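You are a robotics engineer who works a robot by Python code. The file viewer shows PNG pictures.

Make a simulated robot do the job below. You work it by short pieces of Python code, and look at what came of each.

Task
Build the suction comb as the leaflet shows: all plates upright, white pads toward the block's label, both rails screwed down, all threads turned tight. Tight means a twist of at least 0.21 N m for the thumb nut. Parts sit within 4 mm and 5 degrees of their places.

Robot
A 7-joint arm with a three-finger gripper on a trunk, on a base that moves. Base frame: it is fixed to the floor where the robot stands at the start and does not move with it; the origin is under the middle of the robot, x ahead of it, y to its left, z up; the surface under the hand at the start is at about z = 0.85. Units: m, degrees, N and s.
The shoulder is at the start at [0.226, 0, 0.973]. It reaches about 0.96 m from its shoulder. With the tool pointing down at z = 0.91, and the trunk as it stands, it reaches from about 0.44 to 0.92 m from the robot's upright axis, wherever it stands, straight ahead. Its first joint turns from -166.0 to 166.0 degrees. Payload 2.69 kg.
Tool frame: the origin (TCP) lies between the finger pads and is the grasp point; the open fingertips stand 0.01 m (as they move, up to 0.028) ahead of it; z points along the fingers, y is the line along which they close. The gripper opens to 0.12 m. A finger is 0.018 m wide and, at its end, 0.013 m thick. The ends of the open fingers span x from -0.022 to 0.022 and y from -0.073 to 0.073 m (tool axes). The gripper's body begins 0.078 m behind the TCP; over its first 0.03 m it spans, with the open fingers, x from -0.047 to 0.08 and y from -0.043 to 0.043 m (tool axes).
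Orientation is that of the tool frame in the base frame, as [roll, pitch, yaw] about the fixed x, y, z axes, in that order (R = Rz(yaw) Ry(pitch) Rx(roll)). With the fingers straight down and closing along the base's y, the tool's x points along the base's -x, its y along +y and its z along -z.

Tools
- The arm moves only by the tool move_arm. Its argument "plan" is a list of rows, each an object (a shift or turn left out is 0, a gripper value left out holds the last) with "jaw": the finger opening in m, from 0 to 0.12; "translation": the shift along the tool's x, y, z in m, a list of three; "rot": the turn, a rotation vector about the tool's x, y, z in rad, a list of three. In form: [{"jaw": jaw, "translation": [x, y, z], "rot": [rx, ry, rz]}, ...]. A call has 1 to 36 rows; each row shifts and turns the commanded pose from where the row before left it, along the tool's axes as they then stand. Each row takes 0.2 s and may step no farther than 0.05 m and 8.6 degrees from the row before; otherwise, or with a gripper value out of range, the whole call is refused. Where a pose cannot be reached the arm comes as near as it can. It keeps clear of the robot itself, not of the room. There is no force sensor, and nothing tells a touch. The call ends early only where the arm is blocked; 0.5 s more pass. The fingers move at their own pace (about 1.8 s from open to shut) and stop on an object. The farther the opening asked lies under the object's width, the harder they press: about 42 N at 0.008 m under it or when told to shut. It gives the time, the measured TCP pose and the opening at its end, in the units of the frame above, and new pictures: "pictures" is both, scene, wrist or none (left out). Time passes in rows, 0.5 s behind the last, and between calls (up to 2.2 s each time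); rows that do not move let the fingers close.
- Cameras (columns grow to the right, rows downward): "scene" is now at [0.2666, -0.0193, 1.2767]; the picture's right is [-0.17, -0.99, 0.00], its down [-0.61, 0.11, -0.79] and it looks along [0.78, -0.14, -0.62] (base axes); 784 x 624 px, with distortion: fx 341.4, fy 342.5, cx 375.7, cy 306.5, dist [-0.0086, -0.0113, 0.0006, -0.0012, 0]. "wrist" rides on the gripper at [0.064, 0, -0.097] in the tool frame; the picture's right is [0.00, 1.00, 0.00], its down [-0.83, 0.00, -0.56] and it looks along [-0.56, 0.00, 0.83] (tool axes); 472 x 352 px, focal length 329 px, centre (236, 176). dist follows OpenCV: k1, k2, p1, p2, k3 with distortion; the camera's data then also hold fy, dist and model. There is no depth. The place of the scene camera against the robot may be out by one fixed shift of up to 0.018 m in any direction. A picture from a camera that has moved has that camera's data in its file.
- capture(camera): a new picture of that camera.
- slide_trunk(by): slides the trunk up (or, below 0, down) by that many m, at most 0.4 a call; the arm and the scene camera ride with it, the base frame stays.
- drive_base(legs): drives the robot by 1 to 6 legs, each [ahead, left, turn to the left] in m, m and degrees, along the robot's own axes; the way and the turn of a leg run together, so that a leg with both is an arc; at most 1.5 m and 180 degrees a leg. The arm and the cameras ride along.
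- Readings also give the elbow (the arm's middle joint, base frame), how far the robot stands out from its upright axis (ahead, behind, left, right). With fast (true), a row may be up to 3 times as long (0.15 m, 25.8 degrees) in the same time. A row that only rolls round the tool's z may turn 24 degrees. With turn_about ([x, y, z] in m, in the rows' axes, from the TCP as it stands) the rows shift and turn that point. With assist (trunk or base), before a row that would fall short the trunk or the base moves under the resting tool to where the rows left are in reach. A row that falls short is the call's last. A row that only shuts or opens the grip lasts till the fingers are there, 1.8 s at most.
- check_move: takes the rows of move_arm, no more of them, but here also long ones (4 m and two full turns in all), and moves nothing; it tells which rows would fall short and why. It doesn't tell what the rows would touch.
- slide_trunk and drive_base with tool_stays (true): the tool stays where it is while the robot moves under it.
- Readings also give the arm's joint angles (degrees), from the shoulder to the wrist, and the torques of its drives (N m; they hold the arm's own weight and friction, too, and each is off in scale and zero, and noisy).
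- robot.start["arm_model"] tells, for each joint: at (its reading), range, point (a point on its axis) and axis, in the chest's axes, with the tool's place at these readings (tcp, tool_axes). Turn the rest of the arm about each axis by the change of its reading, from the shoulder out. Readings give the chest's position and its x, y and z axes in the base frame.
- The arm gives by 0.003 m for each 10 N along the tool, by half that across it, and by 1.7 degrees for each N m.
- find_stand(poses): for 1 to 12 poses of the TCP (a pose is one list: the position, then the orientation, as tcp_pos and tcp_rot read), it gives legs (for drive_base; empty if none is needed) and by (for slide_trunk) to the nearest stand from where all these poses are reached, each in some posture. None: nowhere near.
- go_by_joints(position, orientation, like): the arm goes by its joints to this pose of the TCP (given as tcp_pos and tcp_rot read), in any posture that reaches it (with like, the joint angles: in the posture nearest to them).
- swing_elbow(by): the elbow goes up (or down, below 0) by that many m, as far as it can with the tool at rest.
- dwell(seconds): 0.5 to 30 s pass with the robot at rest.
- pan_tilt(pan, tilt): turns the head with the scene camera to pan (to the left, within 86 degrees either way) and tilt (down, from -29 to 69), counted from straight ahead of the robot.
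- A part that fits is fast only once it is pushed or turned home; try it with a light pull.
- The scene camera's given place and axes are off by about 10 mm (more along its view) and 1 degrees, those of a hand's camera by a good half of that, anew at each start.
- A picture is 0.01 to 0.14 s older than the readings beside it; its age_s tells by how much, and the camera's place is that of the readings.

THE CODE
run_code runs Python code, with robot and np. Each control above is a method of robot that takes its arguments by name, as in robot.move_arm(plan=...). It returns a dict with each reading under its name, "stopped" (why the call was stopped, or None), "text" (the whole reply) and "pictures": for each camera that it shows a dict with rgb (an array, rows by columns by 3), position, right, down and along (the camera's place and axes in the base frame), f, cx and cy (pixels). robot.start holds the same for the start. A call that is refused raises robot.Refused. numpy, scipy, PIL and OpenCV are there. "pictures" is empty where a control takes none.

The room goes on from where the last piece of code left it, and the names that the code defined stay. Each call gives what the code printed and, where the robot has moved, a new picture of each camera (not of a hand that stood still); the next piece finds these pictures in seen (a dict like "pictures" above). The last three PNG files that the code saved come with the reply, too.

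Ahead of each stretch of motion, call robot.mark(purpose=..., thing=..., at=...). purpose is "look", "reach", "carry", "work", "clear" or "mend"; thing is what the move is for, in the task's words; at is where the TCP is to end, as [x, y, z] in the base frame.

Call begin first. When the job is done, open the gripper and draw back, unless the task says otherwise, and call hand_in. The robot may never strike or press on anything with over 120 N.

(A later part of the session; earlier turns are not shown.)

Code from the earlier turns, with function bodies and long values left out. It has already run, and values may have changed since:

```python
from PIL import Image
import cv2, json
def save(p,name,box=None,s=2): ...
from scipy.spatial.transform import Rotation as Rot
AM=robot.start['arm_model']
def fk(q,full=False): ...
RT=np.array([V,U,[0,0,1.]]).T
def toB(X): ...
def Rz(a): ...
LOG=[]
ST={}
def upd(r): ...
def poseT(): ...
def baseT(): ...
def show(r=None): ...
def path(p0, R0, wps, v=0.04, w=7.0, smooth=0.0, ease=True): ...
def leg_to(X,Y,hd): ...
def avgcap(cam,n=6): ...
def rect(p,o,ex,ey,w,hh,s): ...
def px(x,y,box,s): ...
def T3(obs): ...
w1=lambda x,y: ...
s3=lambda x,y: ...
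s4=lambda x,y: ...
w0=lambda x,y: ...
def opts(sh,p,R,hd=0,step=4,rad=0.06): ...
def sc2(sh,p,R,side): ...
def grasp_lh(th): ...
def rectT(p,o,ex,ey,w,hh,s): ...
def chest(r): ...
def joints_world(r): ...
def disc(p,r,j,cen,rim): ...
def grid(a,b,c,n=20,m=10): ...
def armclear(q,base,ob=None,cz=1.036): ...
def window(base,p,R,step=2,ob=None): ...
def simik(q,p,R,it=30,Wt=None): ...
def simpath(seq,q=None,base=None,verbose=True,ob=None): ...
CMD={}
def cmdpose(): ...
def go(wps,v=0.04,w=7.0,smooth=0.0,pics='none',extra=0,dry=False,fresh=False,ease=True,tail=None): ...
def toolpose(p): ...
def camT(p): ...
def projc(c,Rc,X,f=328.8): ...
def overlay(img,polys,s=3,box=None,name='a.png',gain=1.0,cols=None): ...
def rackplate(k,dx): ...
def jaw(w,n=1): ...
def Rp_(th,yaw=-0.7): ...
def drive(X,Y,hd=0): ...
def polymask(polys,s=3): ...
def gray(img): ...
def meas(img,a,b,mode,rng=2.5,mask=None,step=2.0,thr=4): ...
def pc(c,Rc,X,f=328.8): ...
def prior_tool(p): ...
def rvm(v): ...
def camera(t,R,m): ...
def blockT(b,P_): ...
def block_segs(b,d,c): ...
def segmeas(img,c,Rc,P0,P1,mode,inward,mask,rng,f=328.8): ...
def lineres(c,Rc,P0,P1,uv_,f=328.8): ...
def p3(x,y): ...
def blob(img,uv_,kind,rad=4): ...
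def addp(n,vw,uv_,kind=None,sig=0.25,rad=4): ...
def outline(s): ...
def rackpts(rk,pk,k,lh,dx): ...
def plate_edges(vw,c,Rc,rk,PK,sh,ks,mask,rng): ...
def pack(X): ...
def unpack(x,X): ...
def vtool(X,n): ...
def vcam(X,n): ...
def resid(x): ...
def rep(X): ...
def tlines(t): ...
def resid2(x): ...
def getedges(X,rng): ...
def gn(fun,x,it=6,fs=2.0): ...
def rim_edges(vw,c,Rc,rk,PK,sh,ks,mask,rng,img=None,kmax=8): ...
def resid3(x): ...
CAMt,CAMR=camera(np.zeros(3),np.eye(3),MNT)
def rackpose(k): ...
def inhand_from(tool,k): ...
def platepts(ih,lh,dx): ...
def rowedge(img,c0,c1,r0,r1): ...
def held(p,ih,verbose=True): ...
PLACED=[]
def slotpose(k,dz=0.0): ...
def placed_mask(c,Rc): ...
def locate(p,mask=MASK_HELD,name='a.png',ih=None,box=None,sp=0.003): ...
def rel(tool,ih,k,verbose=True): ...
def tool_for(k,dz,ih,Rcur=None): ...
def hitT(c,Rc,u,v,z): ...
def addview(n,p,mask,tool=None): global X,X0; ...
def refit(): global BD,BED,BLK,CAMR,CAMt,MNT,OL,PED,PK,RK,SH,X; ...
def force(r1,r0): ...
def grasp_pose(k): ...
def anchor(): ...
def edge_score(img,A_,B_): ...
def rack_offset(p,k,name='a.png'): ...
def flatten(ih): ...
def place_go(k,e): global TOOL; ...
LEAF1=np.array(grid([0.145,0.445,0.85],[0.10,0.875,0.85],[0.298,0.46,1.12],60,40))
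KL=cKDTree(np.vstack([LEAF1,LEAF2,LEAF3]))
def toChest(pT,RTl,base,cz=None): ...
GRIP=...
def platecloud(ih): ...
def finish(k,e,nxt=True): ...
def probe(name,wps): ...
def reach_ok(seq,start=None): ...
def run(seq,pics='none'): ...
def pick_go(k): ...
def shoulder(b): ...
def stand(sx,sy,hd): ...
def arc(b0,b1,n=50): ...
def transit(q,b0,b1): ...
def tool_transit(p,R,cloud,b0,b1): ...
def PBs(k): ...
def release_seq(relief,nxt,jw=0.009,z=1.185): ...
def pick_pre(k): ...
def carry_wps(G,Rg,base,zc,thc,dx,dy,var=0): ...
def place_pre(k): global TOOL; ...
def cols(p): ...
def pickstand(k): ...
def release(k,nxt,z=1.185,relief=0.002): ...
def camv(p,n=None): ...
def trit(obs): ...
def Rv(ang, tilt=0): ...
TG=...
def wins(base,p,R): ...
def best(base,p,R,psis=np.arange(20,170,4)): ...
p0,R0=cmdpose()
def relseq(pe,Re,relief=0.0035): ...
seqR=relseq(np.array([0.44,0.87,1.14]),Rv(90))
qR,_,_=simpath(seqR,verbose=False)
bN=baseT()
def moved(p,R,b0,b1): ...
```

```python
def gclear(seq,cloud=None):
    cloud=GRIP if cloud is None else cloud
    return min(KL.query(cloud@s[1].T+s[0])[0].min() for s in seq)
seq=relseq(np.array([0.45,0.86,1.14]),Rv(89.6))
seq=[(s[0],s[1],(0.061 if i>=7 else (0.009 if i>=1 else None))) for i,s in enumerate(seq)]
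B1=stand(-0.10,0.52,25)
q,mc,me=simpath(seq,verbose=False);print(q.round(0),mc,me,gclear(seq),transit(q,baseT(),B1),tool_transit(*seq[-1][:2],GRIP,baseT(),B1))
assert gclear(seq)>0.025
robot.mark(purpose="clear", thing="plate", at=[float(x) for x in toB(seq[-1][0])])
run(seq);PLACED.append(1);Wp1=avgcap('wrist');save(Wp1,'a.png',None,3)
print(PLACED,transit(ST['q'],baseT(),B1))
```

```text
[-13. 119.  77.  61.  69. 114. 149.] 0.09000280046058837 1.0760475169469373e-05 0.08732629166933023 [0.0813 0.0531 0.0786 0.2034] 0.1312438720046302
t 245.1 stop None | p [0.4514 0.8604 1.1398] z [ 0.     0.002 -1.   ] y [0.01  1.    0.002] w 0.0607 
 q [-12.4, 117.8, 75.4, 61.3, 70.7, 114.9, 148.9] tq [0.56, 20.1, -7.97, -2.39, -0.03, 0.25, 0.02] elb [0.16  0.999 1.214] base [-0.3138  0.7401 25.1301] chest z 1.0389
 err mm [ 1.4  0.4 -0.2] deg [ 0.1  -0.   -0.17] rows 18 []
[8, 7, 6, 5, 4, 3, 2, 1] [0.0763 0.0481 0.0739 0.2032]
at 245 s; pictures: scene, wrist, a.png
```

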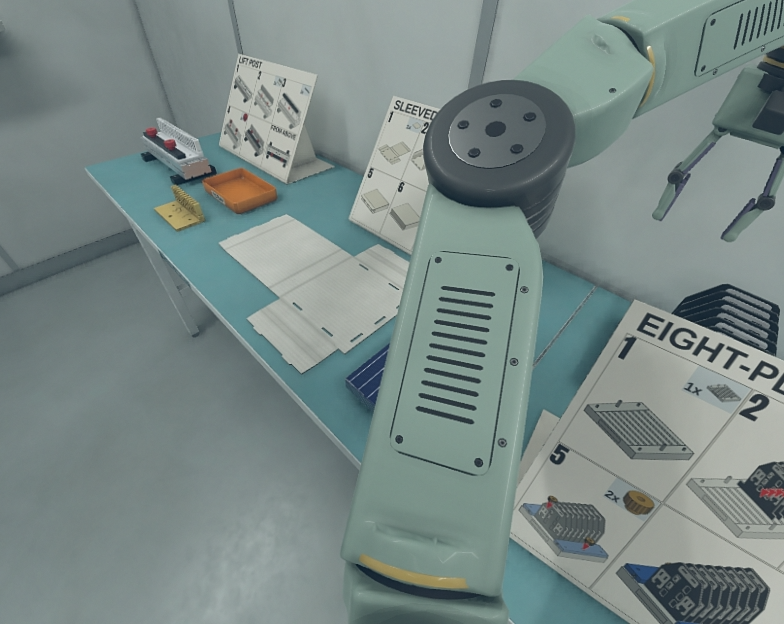

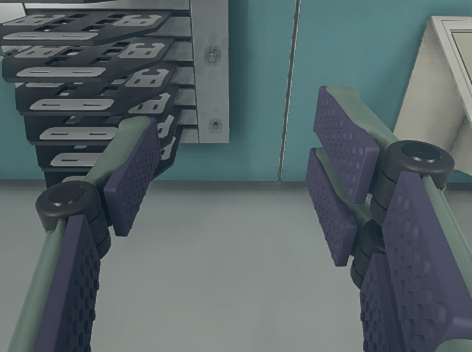

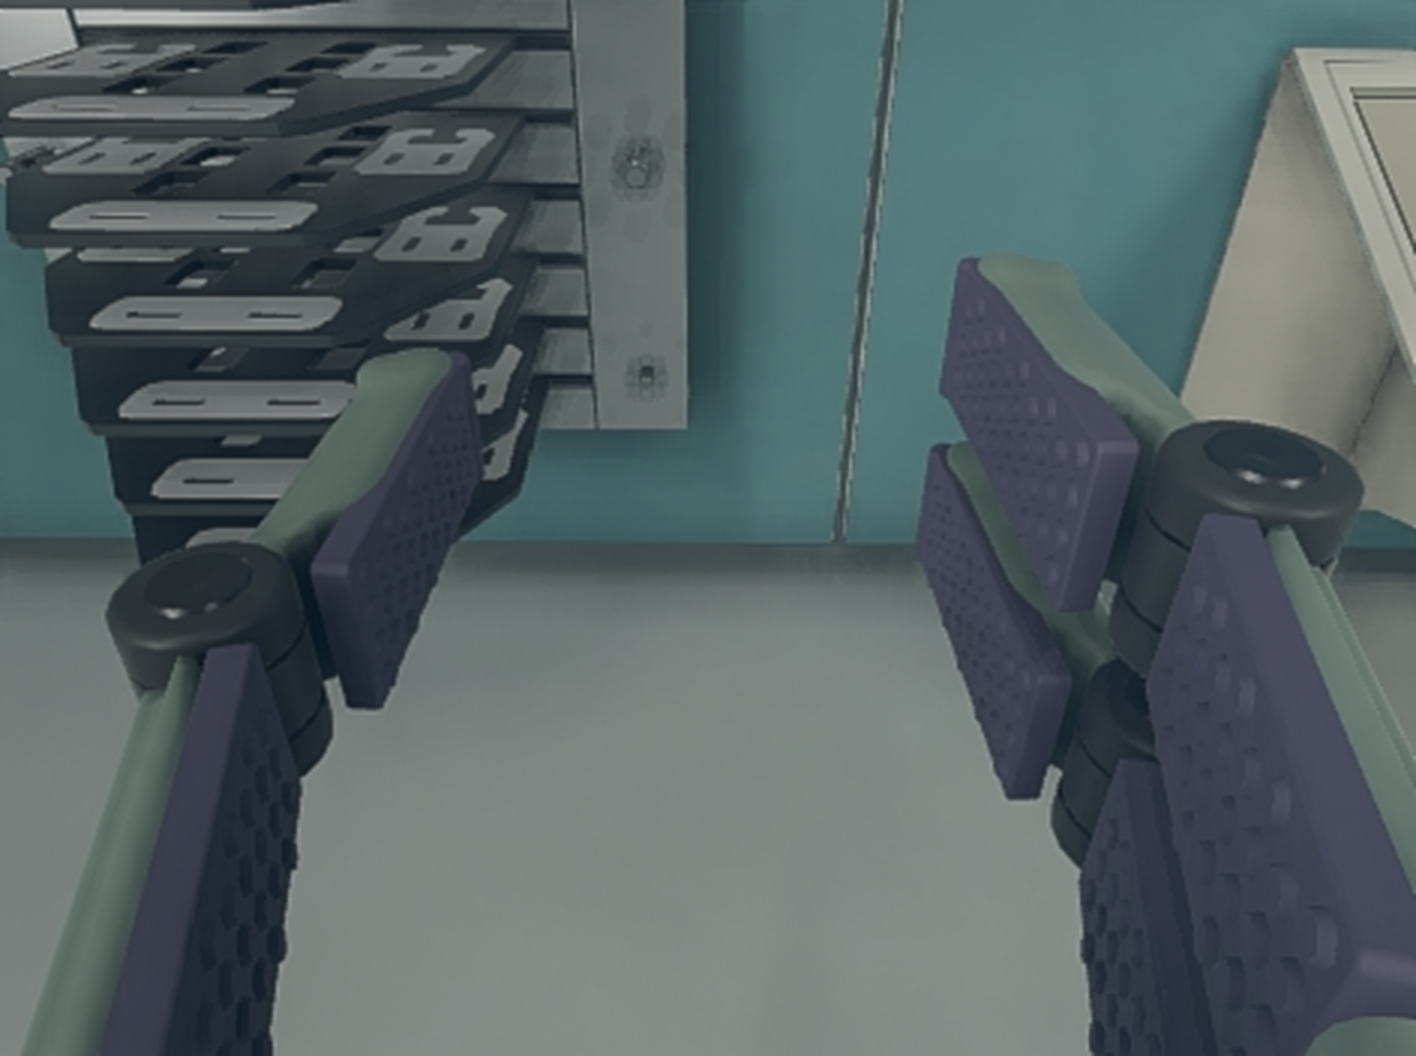

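```python
def tray(u,v,y=None,x=None,z=None):
    d=CAMR@[(u-235.5)/328.8,(v-175.5)/328.8,1]
    k,val=(1,y) if y is not None else ((0,x) if x is not None else (2,z))
    return CAMt+d*(val-CAMt[k])/d[k]
f3=lambda u,v:((u+0.5)/3-0.5,(v+0.5)/3-0.5)
w=0.0607/2
for nm,uv_,y in [('th tip near',(470,357),-w),('th tip far',(483,477),-w),('th rear near',(350,572),-w),('th rear far',(383,708),-w),
                 ('f1 tip near',(957,262),w),('f1 tip far',(940,392),w),('f1 rear near',(1100,445),w),('f1 rear far',(1058,612),w),
                 ('f2 tip near',(930,450),w),('f2 tip far',(917,548),w),('f2 rear near',(1037,680),w),('f2 rear far',(1008,798),w)]:
    print(nm,(tray(*f3(*uv_),y=y)*1000).round(1))
for nm,uv_,x in [('th knuckle L',(107,612),.009),('th knuckle R',(293,585),.009),('th cap c',(198,583),.010),('th cap L',(145,592),.010),('th cap R',(251,578),.010),('f1 kn L',(1150,478),.022),('f1 kn R',(1363,492),.022),('f1 cap c',(1263,453),.023),('f1 tip back',(1070,275),.021),('th tip back',(358,368),.008)]:
    print(nm,(tray(*f3(*uv_),x=x)*1000).round(1))
S12=avgcap('scene');save(S12,'a.png',(620,20,784,360),5);save(Wp1,'b.png',(20,100,180,300),8)
```

```text
th tip near [ 10.  -30.3  23.4]
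th tip far [ -6.6 -30.3  21.6]
th rear near [ 12.8 -30.3 -26.3]
th rear far [ -2.9 -30.3 -26.3]
f1 tip near [22.2 30.4 25.1]
f1 tip far [ 5.3 30.4 23.8]
f1 rear near [ 24.8  30.4 -25.4]
f1 rear far [  8.3  30.4 -25.8]
f2 tip near [-3.7 30.4 24.3]
f2 tip far [-19.3  30.4  23.3]
f2 rear near [ -0.3  30.4 -25.1]
f2 rear far [-16.   30.4 -25.5]
th knuckle L [  9.  -51.6 -27. ]
th knuckle R [  9.  -37.1 -23.2]
th cap c [ 10.  -44.7 -24.2]
th cap L [ 10.  -48.7 -25.5]
th cap R [ 10.  -40.4 -23.5]
f1 kn L [ 22.   34.9 -25.8]
f1 kn R [ 22.   50.8 -27.8]
f1 cap c [ 23.   44.7 -23.5]
f1 tip back [21.  44.1 24. ]
th tip back [  8.  -45.2  24.4]
at 245 s; pictures: a.png, b.png
```

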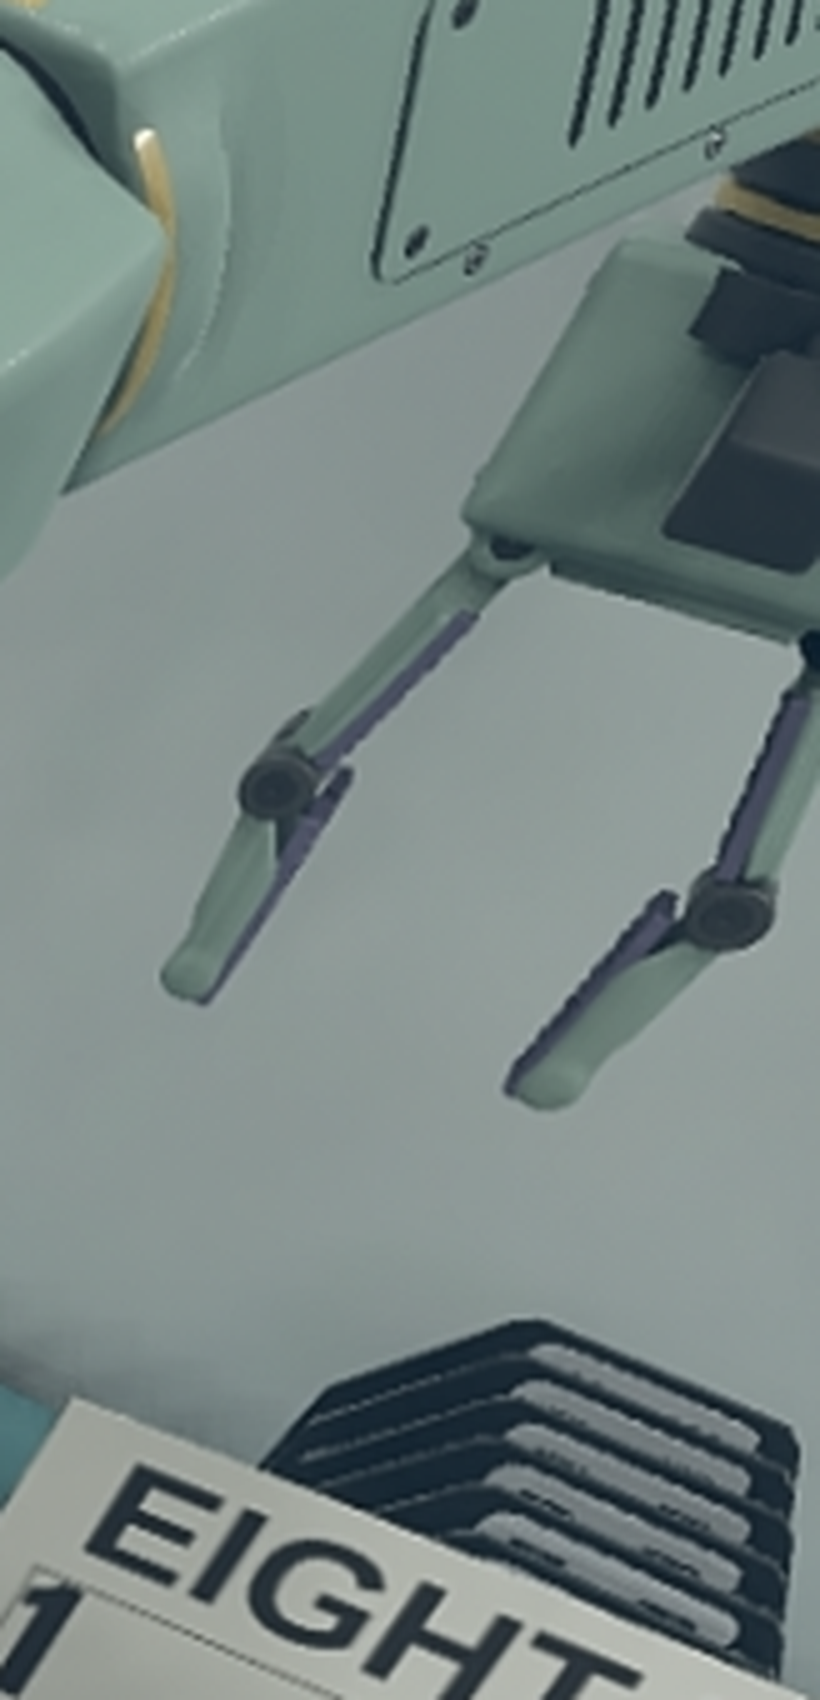

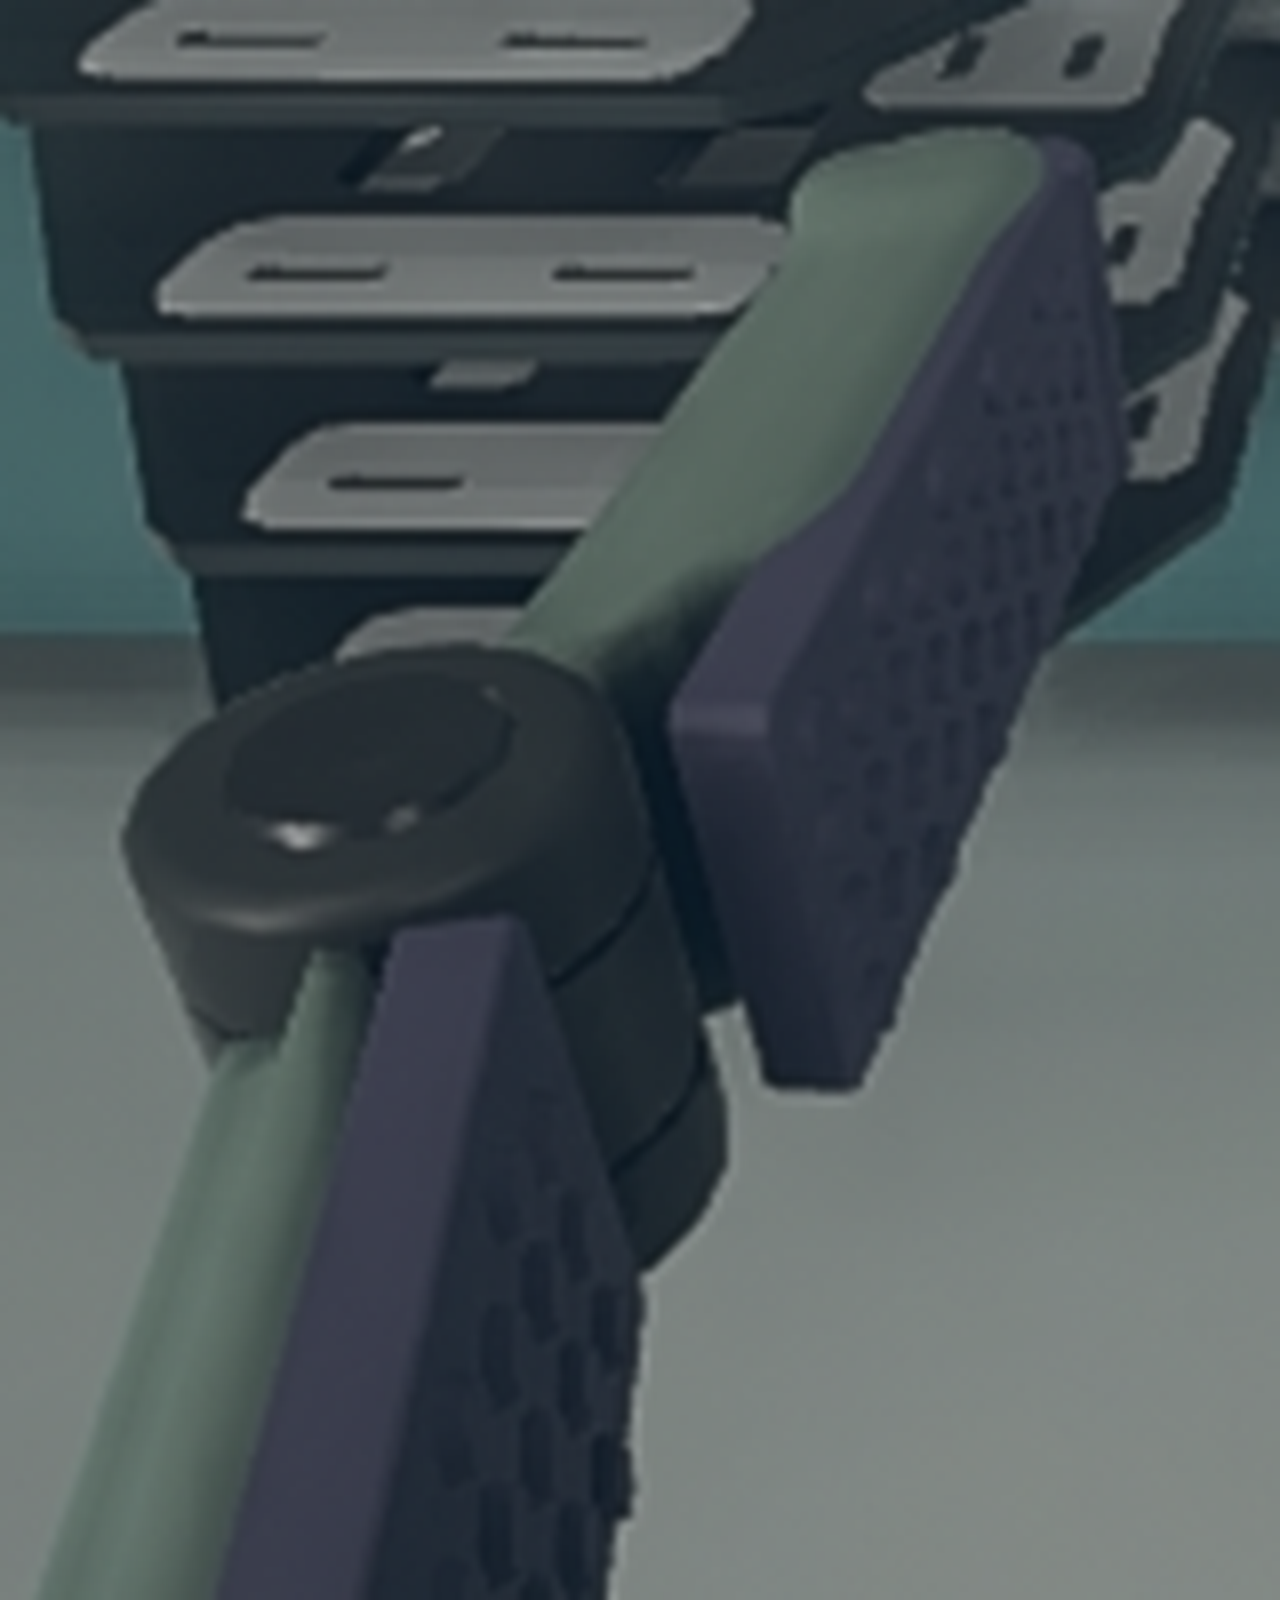

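```python
R1=np.array([0.2226,0.0727,0])-0.0105*np.array([np.cos(np.radians(9.3)),np.sin(np.radians(9.3)),0])
robot.mark(purpose="reach", thing="rail", at=[float(x) for x in toB(R1+[0,0,0.883])])
drive(*B1);r=upd(robot.pan_tilt(pan=-35,tilt=45));anchor();Wp2=avgcap('wrist');save(Wp2,'a.png',None,3)
b=baseT();print(shoulder(b))
for z in (0.94,0.883):
    print(z,[(int(ps),q.round(0).tolist(),round(float(armclear(q,b)[0].min()),3)) for ps,q in window(b,R1+[0,0,z],Rv(9.3),3) if q[5]>0 and q[1]>113])
```

```text
t 247.8 stop None | p [0.4612 0.5401 1.1406] z [ 0.     0.005 -1.   ] y [0.013 1.    0.005] w 0.0607 
 q [-12.4, 117.8, 75.4, 61.3, 70.7, 114.9, 148.7] tq [-0.54, 19.44, -7.62, -2.29, 0.04, 0.15, -0.04] elb [0.17  0.686 1.215] base [-0.3086  0.4276 24.6301] chest z 1.0394
[]
 err mm [ 5.  -0.7  0.6] deg [ 0.3  -0.    0.13]
[-0.1012  0.5228]
0.94 [(56, [36.0, 124.0, 105.0, 88.0, 55.0, 79.0, 169.0], 0.074), (59, [35.0, 122.0, 103.0, 88.0, 57.0, 80.0, 168.0], 0.063), (62, [35.0, 120.0, 100.0, 88.0, 60.0, 82.0, 167.0], 0.053), (65, [35.0, 117.0, 98.0, 88.0, 62.0, 84.0, 166.0], 0.042), (68, [34.0, 115.0, 96.0, 88.0, 64.0, 86.0, 165.0], 0.033), (71, [34.0, 113.0, 94.0, 88.0, 67.0, 88.0, 164.0], 0.025)]
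0.883 [(50, [39.0, 124.0, 114.0, 91.0, 54.0, 70.0, 170.0], 0.077), (53, [38.0, 122.0, 112.0, 91.0, 56.0, 71.0, 169.0], 0.065), (56, [37.0, 120.0, 109.0, 91.0, 59.0, 73.0, 167.0], 0.054), (59, [36.0, 118.0, 107.0, 91.0, 61.0, 75.0, 166.0], 0.043), (62, [35.0, 116.0, 104.0, 91.0, 64.0, 77.0, 165.0], 0.033), (65, [35.0, 114.0, 102.0, 91.0, 66.0, 79.0, 164.0], 0.024)]
at 249 s; pictures: scene, wrist, a.png
```

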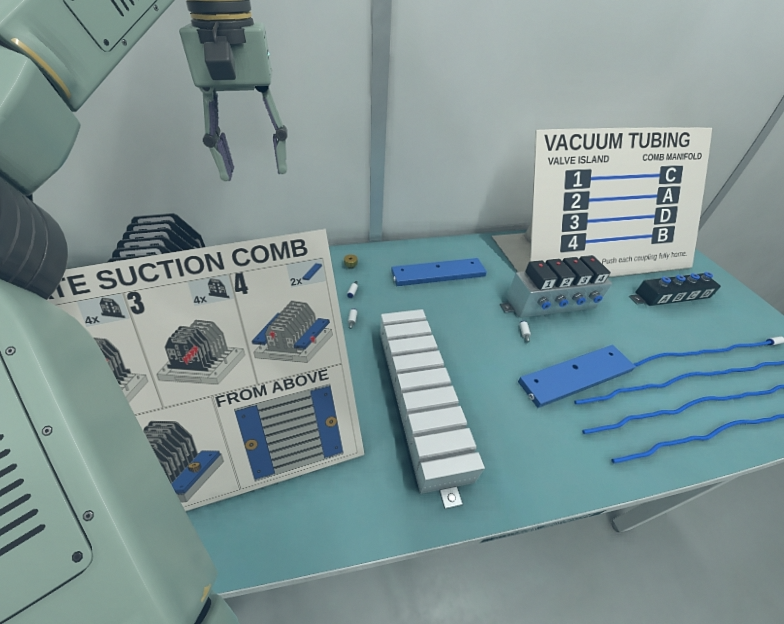

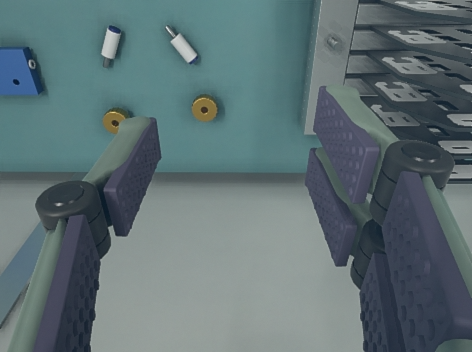

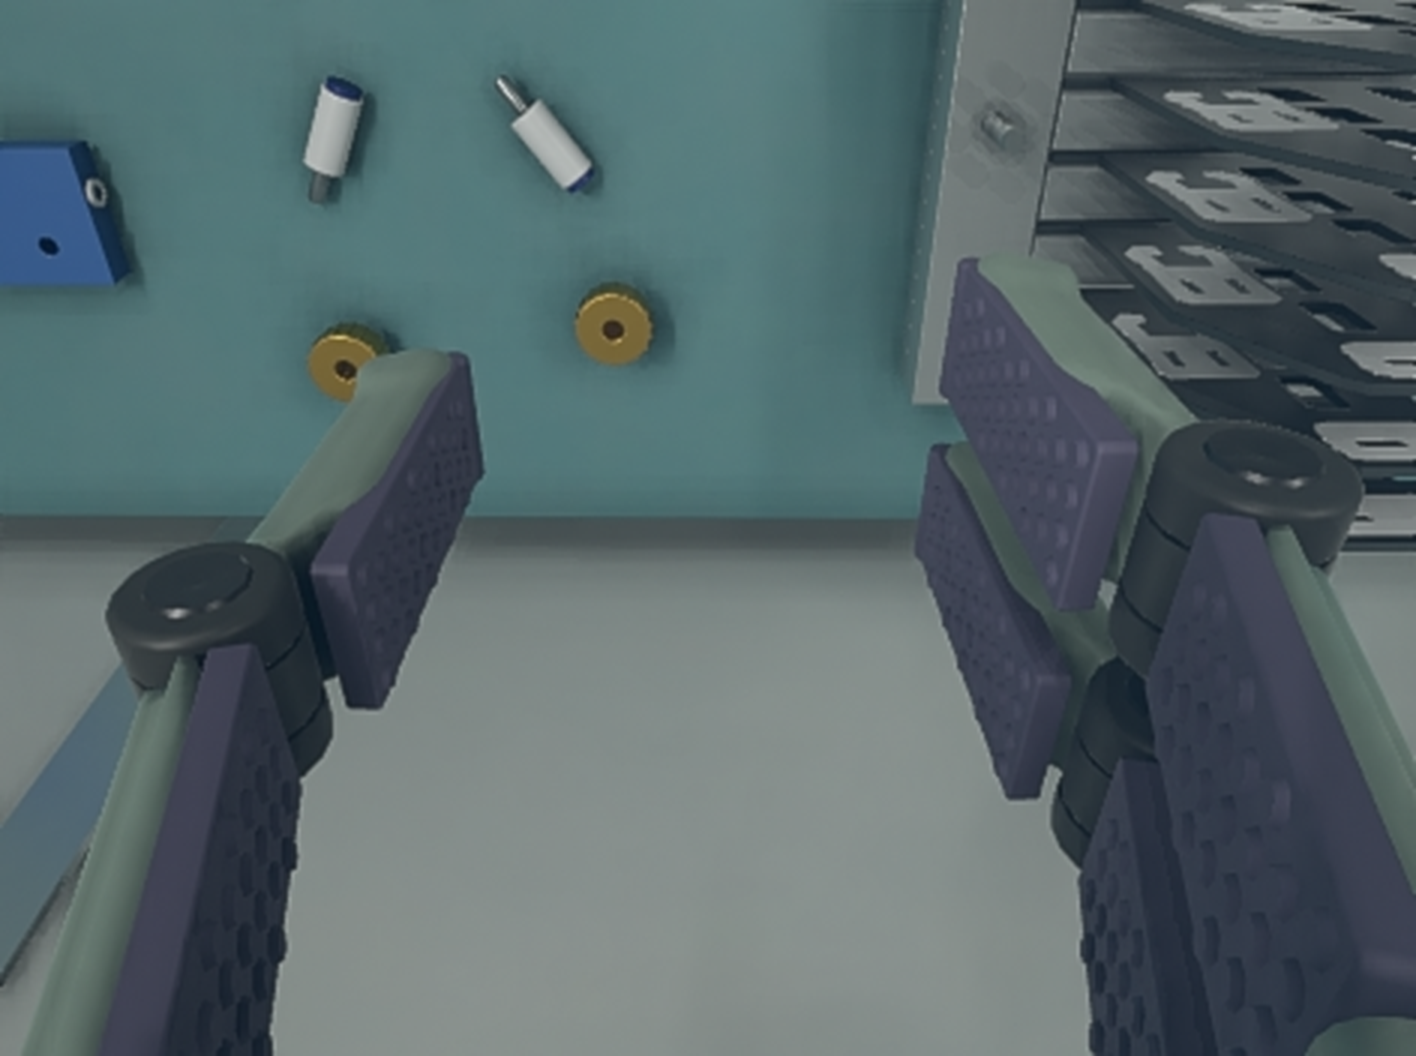

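```python
def fkT(q,base=None):
    base=baseT() if base is None else base;H=Rz(np.radians(base[2]));c=np.array([base[0],base[1],1.038])+H@[0.1245,0,0];p,R=fk(q);return c+H@p,H@R
def qfor(p,R,q2=122.5,base=None):
    base=baseT() if base is None else base
    o=[q for ps,q in window(base,np.array(p),R,0.5) if q[5]>0];o=sorted(o,key=lambda q:abs(q[1]-q2));return o[0]
def jsim(qa,qb,base=None,cloud=None,n=12):
    base=baseT() if base is None else base
    for t in np.linspace(0,1,n):
        q=qa+(qb-qa)*t;p,R=fkT(q,base);print(round(t,2),p.round(3),'z',R[:,2].round(2),'yaw',round(np.degrees(np.arctan2(R[1,1],R[0,1]))),armclear(q,base)[0].round(3),round(gclear([(p,R)],cloud),3))
ph=R1+[0,0,0.94];qh=qfor(ph,Rv(9.3),123);print(qh.round(1));jsim(ST['q'],qh)
S13=avgcap('scene');save(S13,'a.png',(480,310,700,440),8)
```

```text
[ 35.8 122.9 104.4  87.9  55.9  79.1 169.1]
0.0 [0.46 0.54 1.14] z [-0.  0. -1.] yaw 89 [0.086 0.058 0.081 0.202] 0.131
0.09 [0.463 0.485 1.126] z [ 0.01  0.01 -1.  ] yaw 81 [0.08  0.052 0.077 0.188] 0.116
0.18 [0.46  0.43  1.111] z [ 0.03  0.01 -1.  ] yaw 74 [0.076 0.048 0.074 0.175] 0.103
0.27 [0.451 0.377 1.095] z [ 0.04  0.02 -1.  ] yaw 66 [0.074 0.045 0.072 0.17 ] 0.1
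0.36 [0.436 0.326 1.078] z [ 0.04  0.01 -1.  ] yaw 59 [0.073 0.044 0.071 0.175] 0.107
0.45 [0.416 0.277 1.06 ] z [ 0.05  0.01 -1.  ] yaw 51 [0.073 0.044 0.071 0.188] 0.127
0.55 [0.391 0.232 1.041] z [ 0.05  0.01 -1.  ] yaw 44 [0.074 0.045 0.071 0.207] 0.156
0.64 [0.362 0.19  1.022] z [ 0.04  0.   -1.  ] yaw 37 [0.076 0.048 0.072 0.227] 0.167
0.73 [0.328 0.153 1.002] z [ 0.04 -0.   -1.  ] yaw 30 [0.08  0.051 0.077 0.233] 0.164
0.82 [0.292 0.121 0.982] z [ 0.03 -0.   -1.  ] yaw 23 [0.084 0.056 0.084 0.246] 0.177
0.91 [0.253 0.093 0.962] z [ 0.01 -0.   -1.  ] yaw 16 [0.09  0.062 0.092 0.266] 0.2
1.0 [0.212 0.071 0.942] z [ 0.  0. -1.] yaw 9 [0.099 0.071 0.101 0.29 ] 0.233
at 249 s; pictures: a.png
```

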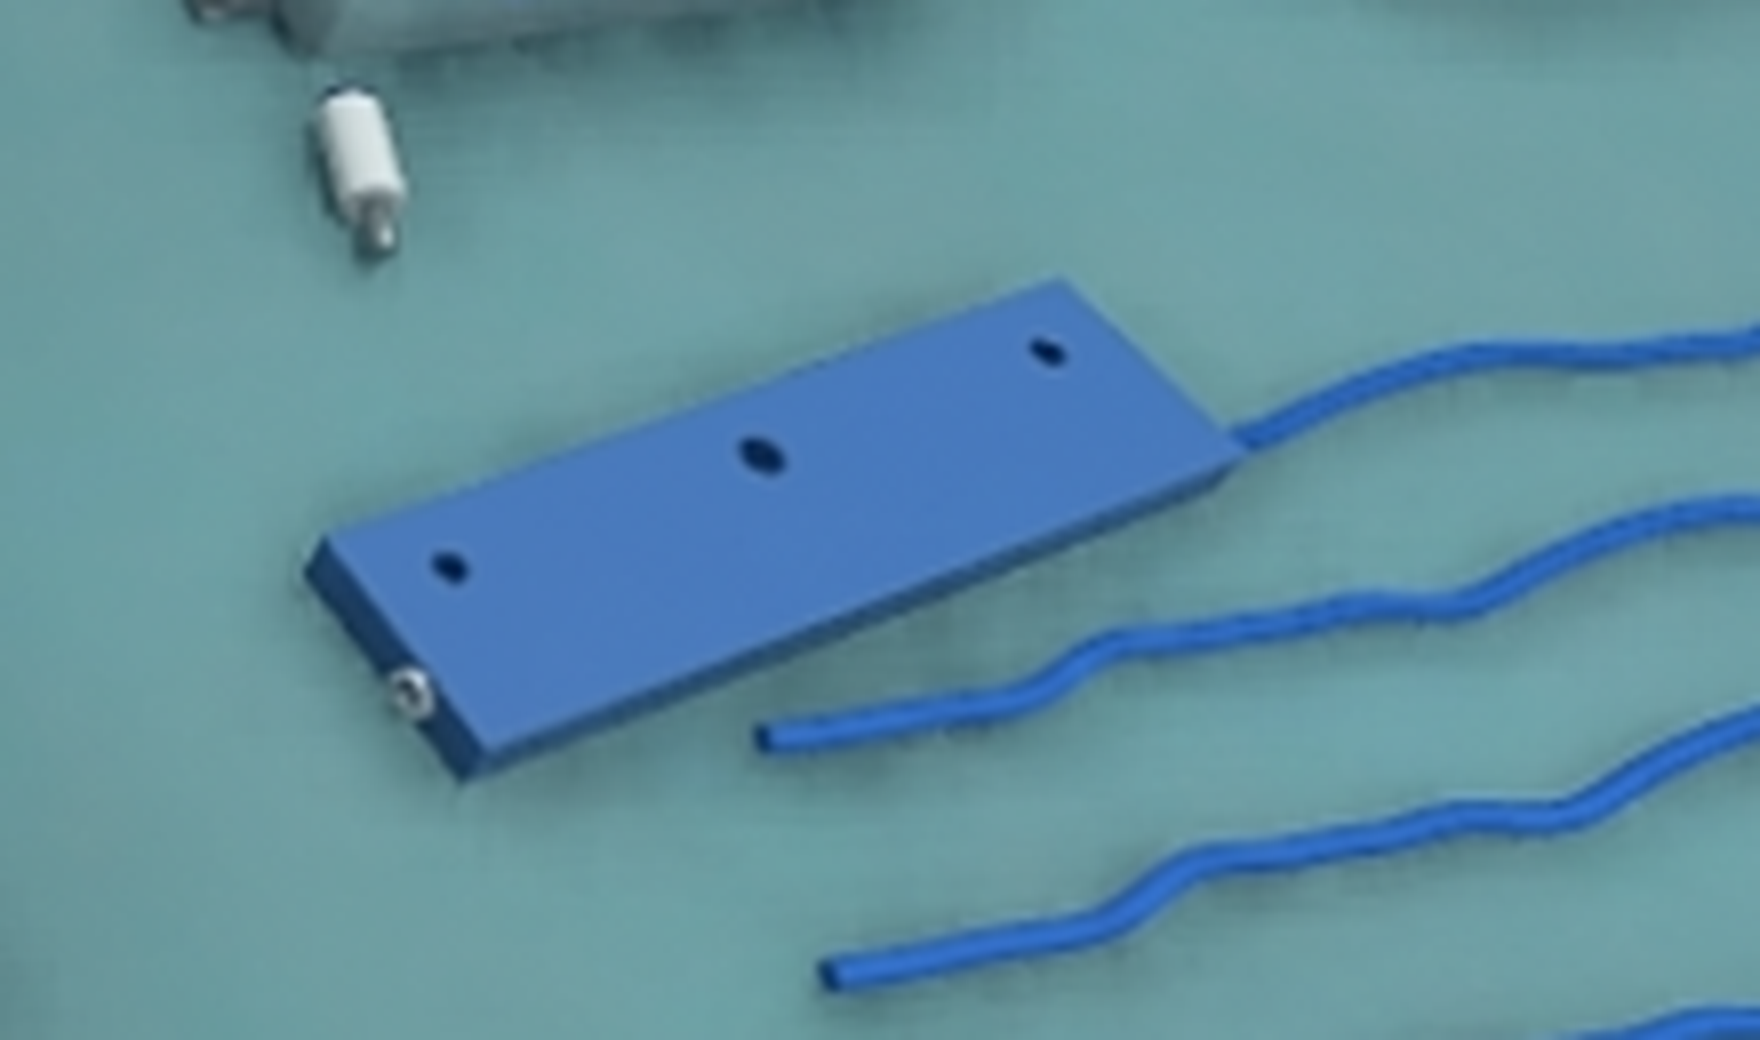

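```python
def gbj(p,R,q):
    r=upd(robot.go_by_joints(position=[float(x) for x in toB(p)],orientation=[float(x) for x in Rot.from_matrix(RT@R).as_euler('xyz',degrees=True)],like=[float(x) for x in q]))
    CMD['p'],CMD['R']=np.array(p,float),R;show();pp,RR=poseT()
    print(' err mm',((pp-CMD['p'])*1000).round(1),'deg',np.degrees(Rot.from_matrix(RR@R.T).as_rotvec()).round(2),r['text'].split('head pan')[1].split('\n')[1:],armclear(ST['q'],baseT())[0].round(3))
    return r
qh=qfor(ph,Rv(9.3),122.3)
gbj(ph,Rv(9.3),qh);Wr1=avgcap('wrist');save(Wr1,'a.png',None,3)
```

```text
t 252.5 stop None | p [0.2127 0.071  0.9452] z [ 0.004 -0.001 -1.   ] y [0.987 0.162 0.003] w 0.0607 
 q [34.2, 106.3, 85.8, 88.1, 73.8, 94.5, 161.8] tq [-0.54, 19.03, -10.53, -2.1, -0.13, 0.24, -0.01] elb [0.235 0.429 1.141] base [-0.3056  0.43   24.4301] chest z 1.0382
 err mm [ 0.5 -0.   5.2] deg [-0.07 -0.21  0.03] [] [0.021 0.002 0.023 0.294]
at 252 s; pictures: scene, wrist, a.png
```

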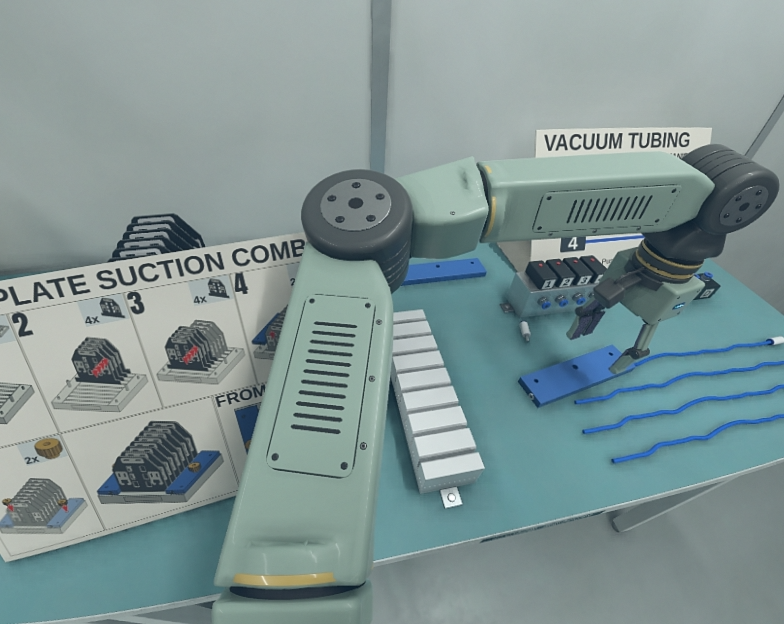

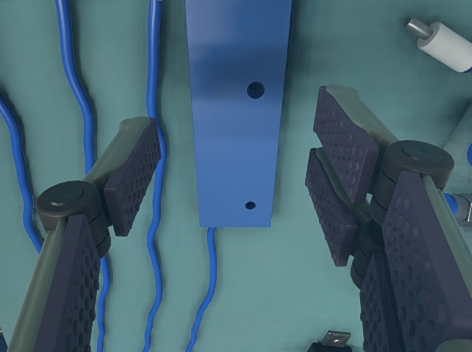

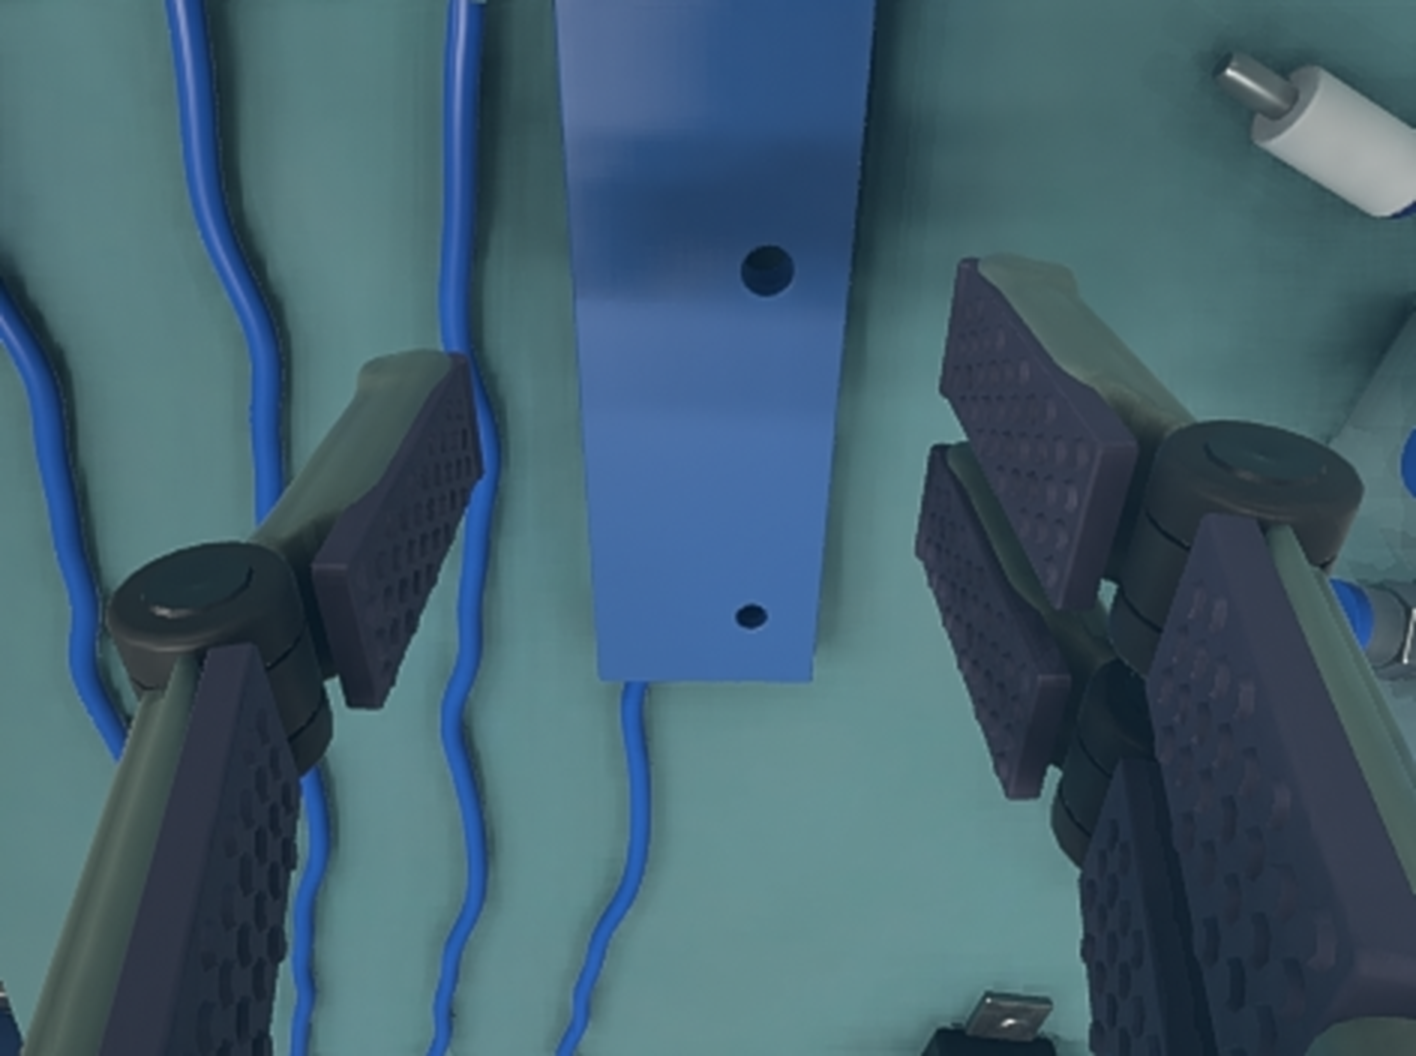

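```python
S14=avgcap('scene')
a=S13['rgb'].astype(float).mean(2);b_=S14['rgb'].astype(float).mean(2)
for nm,(x0,y0,x1,y1) in dict(leaf=(100,270,240,470),leaftop=(150,235,290,290),rack=(420,380,490,510),tubes=(580,400,780,470),comb=(110,210,210,245)).items():
    print(nm,cv2.phaseCorrelate(a[y0:y1,x0:x1],b_[y0:y1,x0:x1],cv2.createHanningWindow((x1-x0,y1-y0),cv2.CV_64F)))
Image.fromarray(np.clip(128+3*(b_-a),0,255).astype(np.uint8)).resize((1568,1248)).save('a.png')
```

```text
leaf ((-0.022553072306280342, 0.010777837765957088), 0.9298430296849612)
leaftop ((-0.05470720809196905, 0.030092318860056366), 1.000797236521588)
rack ((0.038584467602042594, 0.5307871202405607), 0.9920388642354715)
tubes ((-0.1569827247847968, -0.1015676569823043), 0.9235490101535265)
comb ((-0.023942855963355214, 0.15365459380481994), 1.0010149492978133)
at 252 s; pictures: a.png
```

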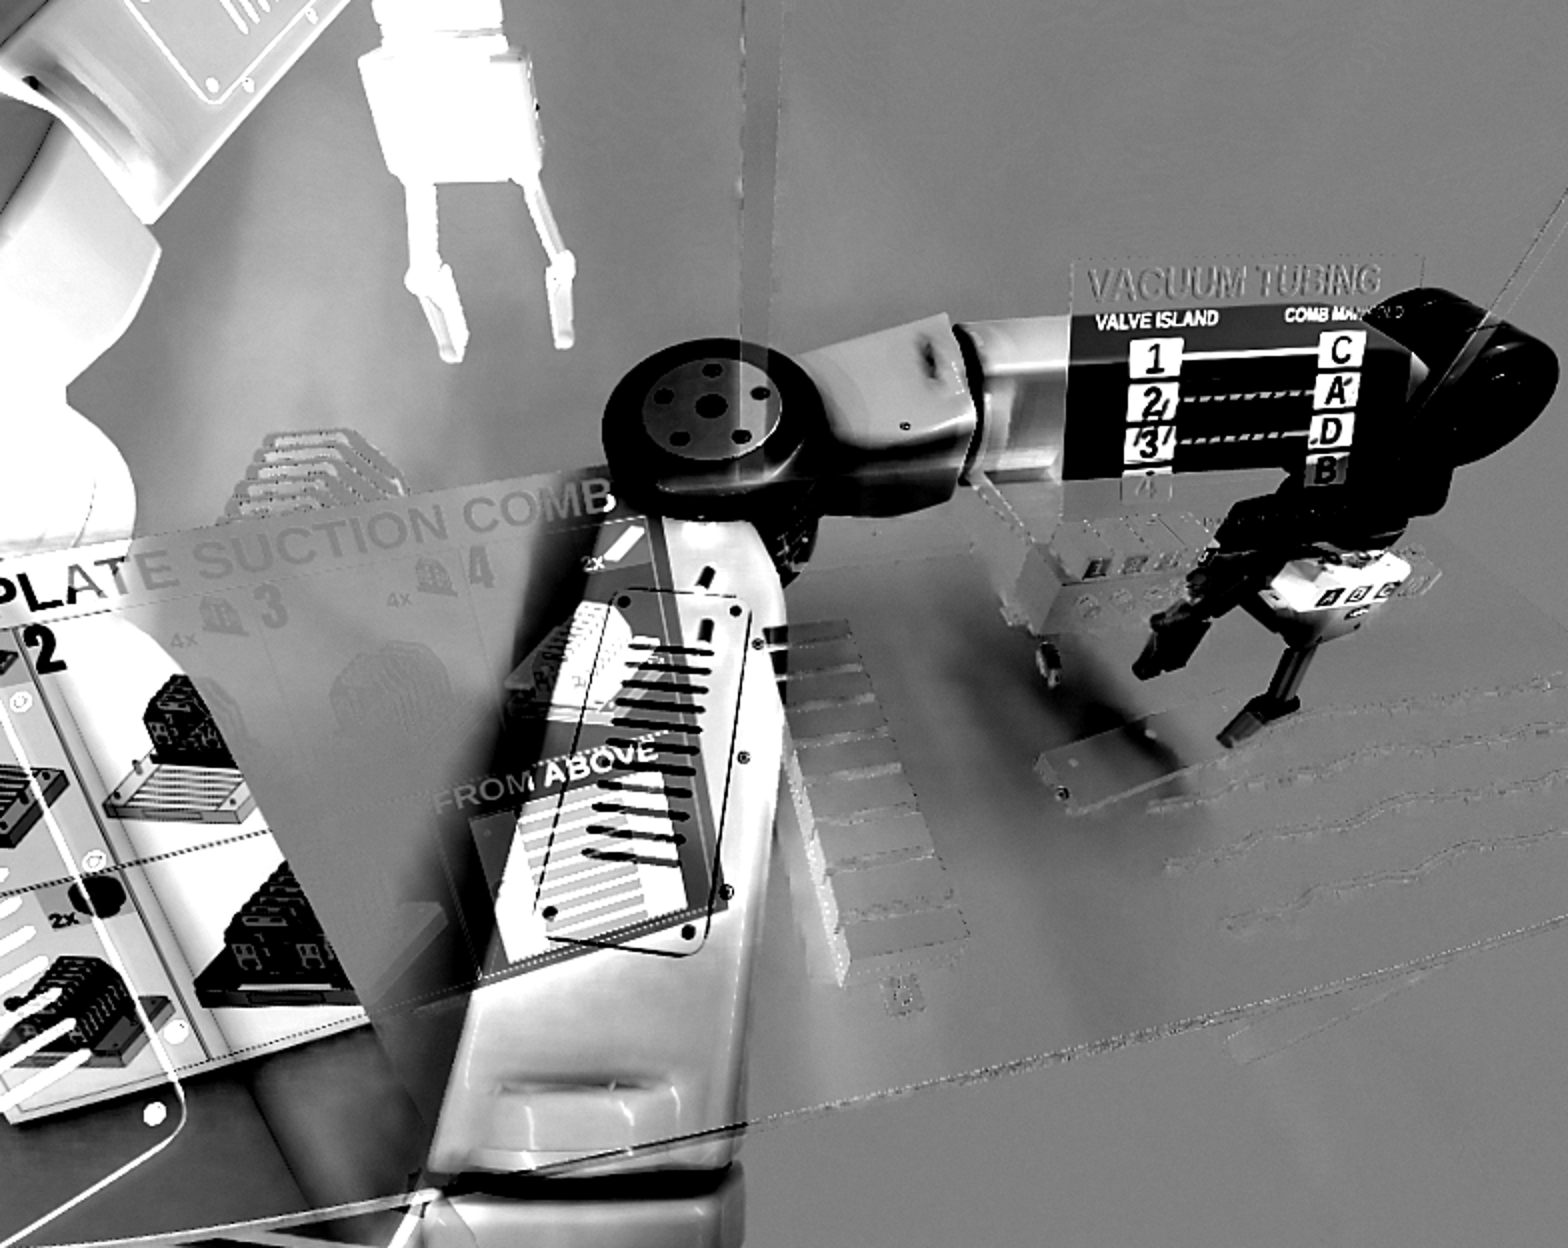

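```python
qa=np.array([-12.4,117.8,75.4,61.3,70.7,114.9,148.7]);jsim(qa,ST['q'],n=11)
# gravity regression from earlier free readings
def feat(q):
    p,R,pts,axs=fk(q,True);g=np.array([0,0,1.]);F=np.zeros((7,4))
    for k,(P_,j) in enumerate([(pts[3],3),(pts[5],5),(p,7),(p+0.05*R[:,0],7)]):
        for i in range(j): F[i,k]=np.cross(axs[i],P_-pts[i])@g
    return F
L_=[l for l in LOG if l.get('joint torques') and (l['tcp_pos'][2]>1.05)]
Q=np.array([l['joint angles'] for l in L_]);T=np.array([l['joint torques'] for l in L_]);Fs=np.array([feat(q) for q in Q]);print(len(L_))
GM={}
for j in (1,2,3):
    A=np.c_[Fs[:,j],np.ones(len(Q))];co=np.linalg.lstsq(A,T[:,j],rcond=1e-3)[0];GM[j]=co
    print(j,co.round(1),(A@co-T[:,j]).std().round(2),'pred',(np.r_[feat(ST['q'])[j],1]@co).round(2),'meas',ST['r']['joint torques'][j])
```

```text
0.0 [0.46 0.54 1.14] z [-0.  0. -1.] yaw 89 [0.086 0.058 0.082 0.202] 0.131
0.1 [0.463 0.485 1.121] z [ 0.    0.01 -1.  ] yaw 81 [0.072 0.044 0.069 0.185] 0.113
0.2 [0.459 0.43  1.102] z [ 0.01  0.02 -1.  ] yaw 73 [0.059 0.031 0.057 0.17 ] 0.098
0.3 [0.448 0.375 1.082] z [ 0.01  0.02 -1.  ] yaw 66 [0.047 0.02  0.047 0.164] 0.094
0.4 [0.432 0.322 1.063] z [ 0.02  0.02 -1.  ] yaw 58 [0.037 0.01  0.037 0.17 ] 0.104
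0.5 [0.408 0.27  1.043] z [ 0.02  0.02 -1.  ] yaw 50 [0.029 0.002 0.029 0.186] 0.13
0.6 [0.379 0.222 1.023] z [ 0.02  0.02 -1.  ] yaw 42 [ 0.022 -0.003  0.023  0.21 ] 0.163
0.7 [0.344 0.176 1.003] z [ 0.02  0.01 -1.  ] yaw 34 [ 0.017 -0.007  0.019  0.223] 0.163
0.8 [0.304 0.136 0.983] z [ 0.02  0.01 -1.  ] yaw 25 [ 0.014 -0.008  0.016  0.237] 0.17
0.9 [0.259 0.1   0.964] z [ 0.01  0.   -1.  ] yaw 17 [ 0.015 -0.007  0.017  0.262] 0.196
1.0 [0.209 0.071 0.945] z [-0. -0. -1.] yaw 9 [0.021 0.002 0.023 0.294] 0.237
41
1 [ 57.5  15.7  31.  -21.4 -10.8] 0.33 pred 19.08 meas 19.03
2 [48.8 13.7 18.2 -4.1  1.7] 0.16 pred -10.64 meas -10.53
3 [ 0.  18.4  1.1  4.4  0. ] 0.18 pred -2.26 meas -2.1
at 252 s; pictures: none, as the robot has not moved
```

```python
print(armclear(qh,baseT())[1])
r=upd(robot.swing_elbow(by=0.092));show();print(r['text'].split('head pan')[1],armclear(ST['q'],baseT()))
Wr1=avgcap('wrist');save(Wr1,'a.png',(150,0,350,250),6)
```

```text
[0.1952 0.4295 1.2211]
t 253.7 stop None | p [0.2125 0.0717 0.9474] z [ 0.004 -0.001 -1.   ] y [0.987 0.162 0.003] w 0.0607 
 q [35.7, 123.2, 103.9, 88.0, 55.7, 79.6, 169.0] tq [-0.25, 17.18, -9.01, -5.03, 0.02, 0.23, -0.04] elb [0.193 0.428 1.23 ] base [-0.3056  0.4299 24.4301] chest z 1.0381
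, tilt: [-34.9, 45.0] (array([0.1009, 0.0724, 0.1029, 0.2945]), array([0.1922, 0.4295, 1.2261]))
at 254 s; pictures: scene, wrist, a.png
```

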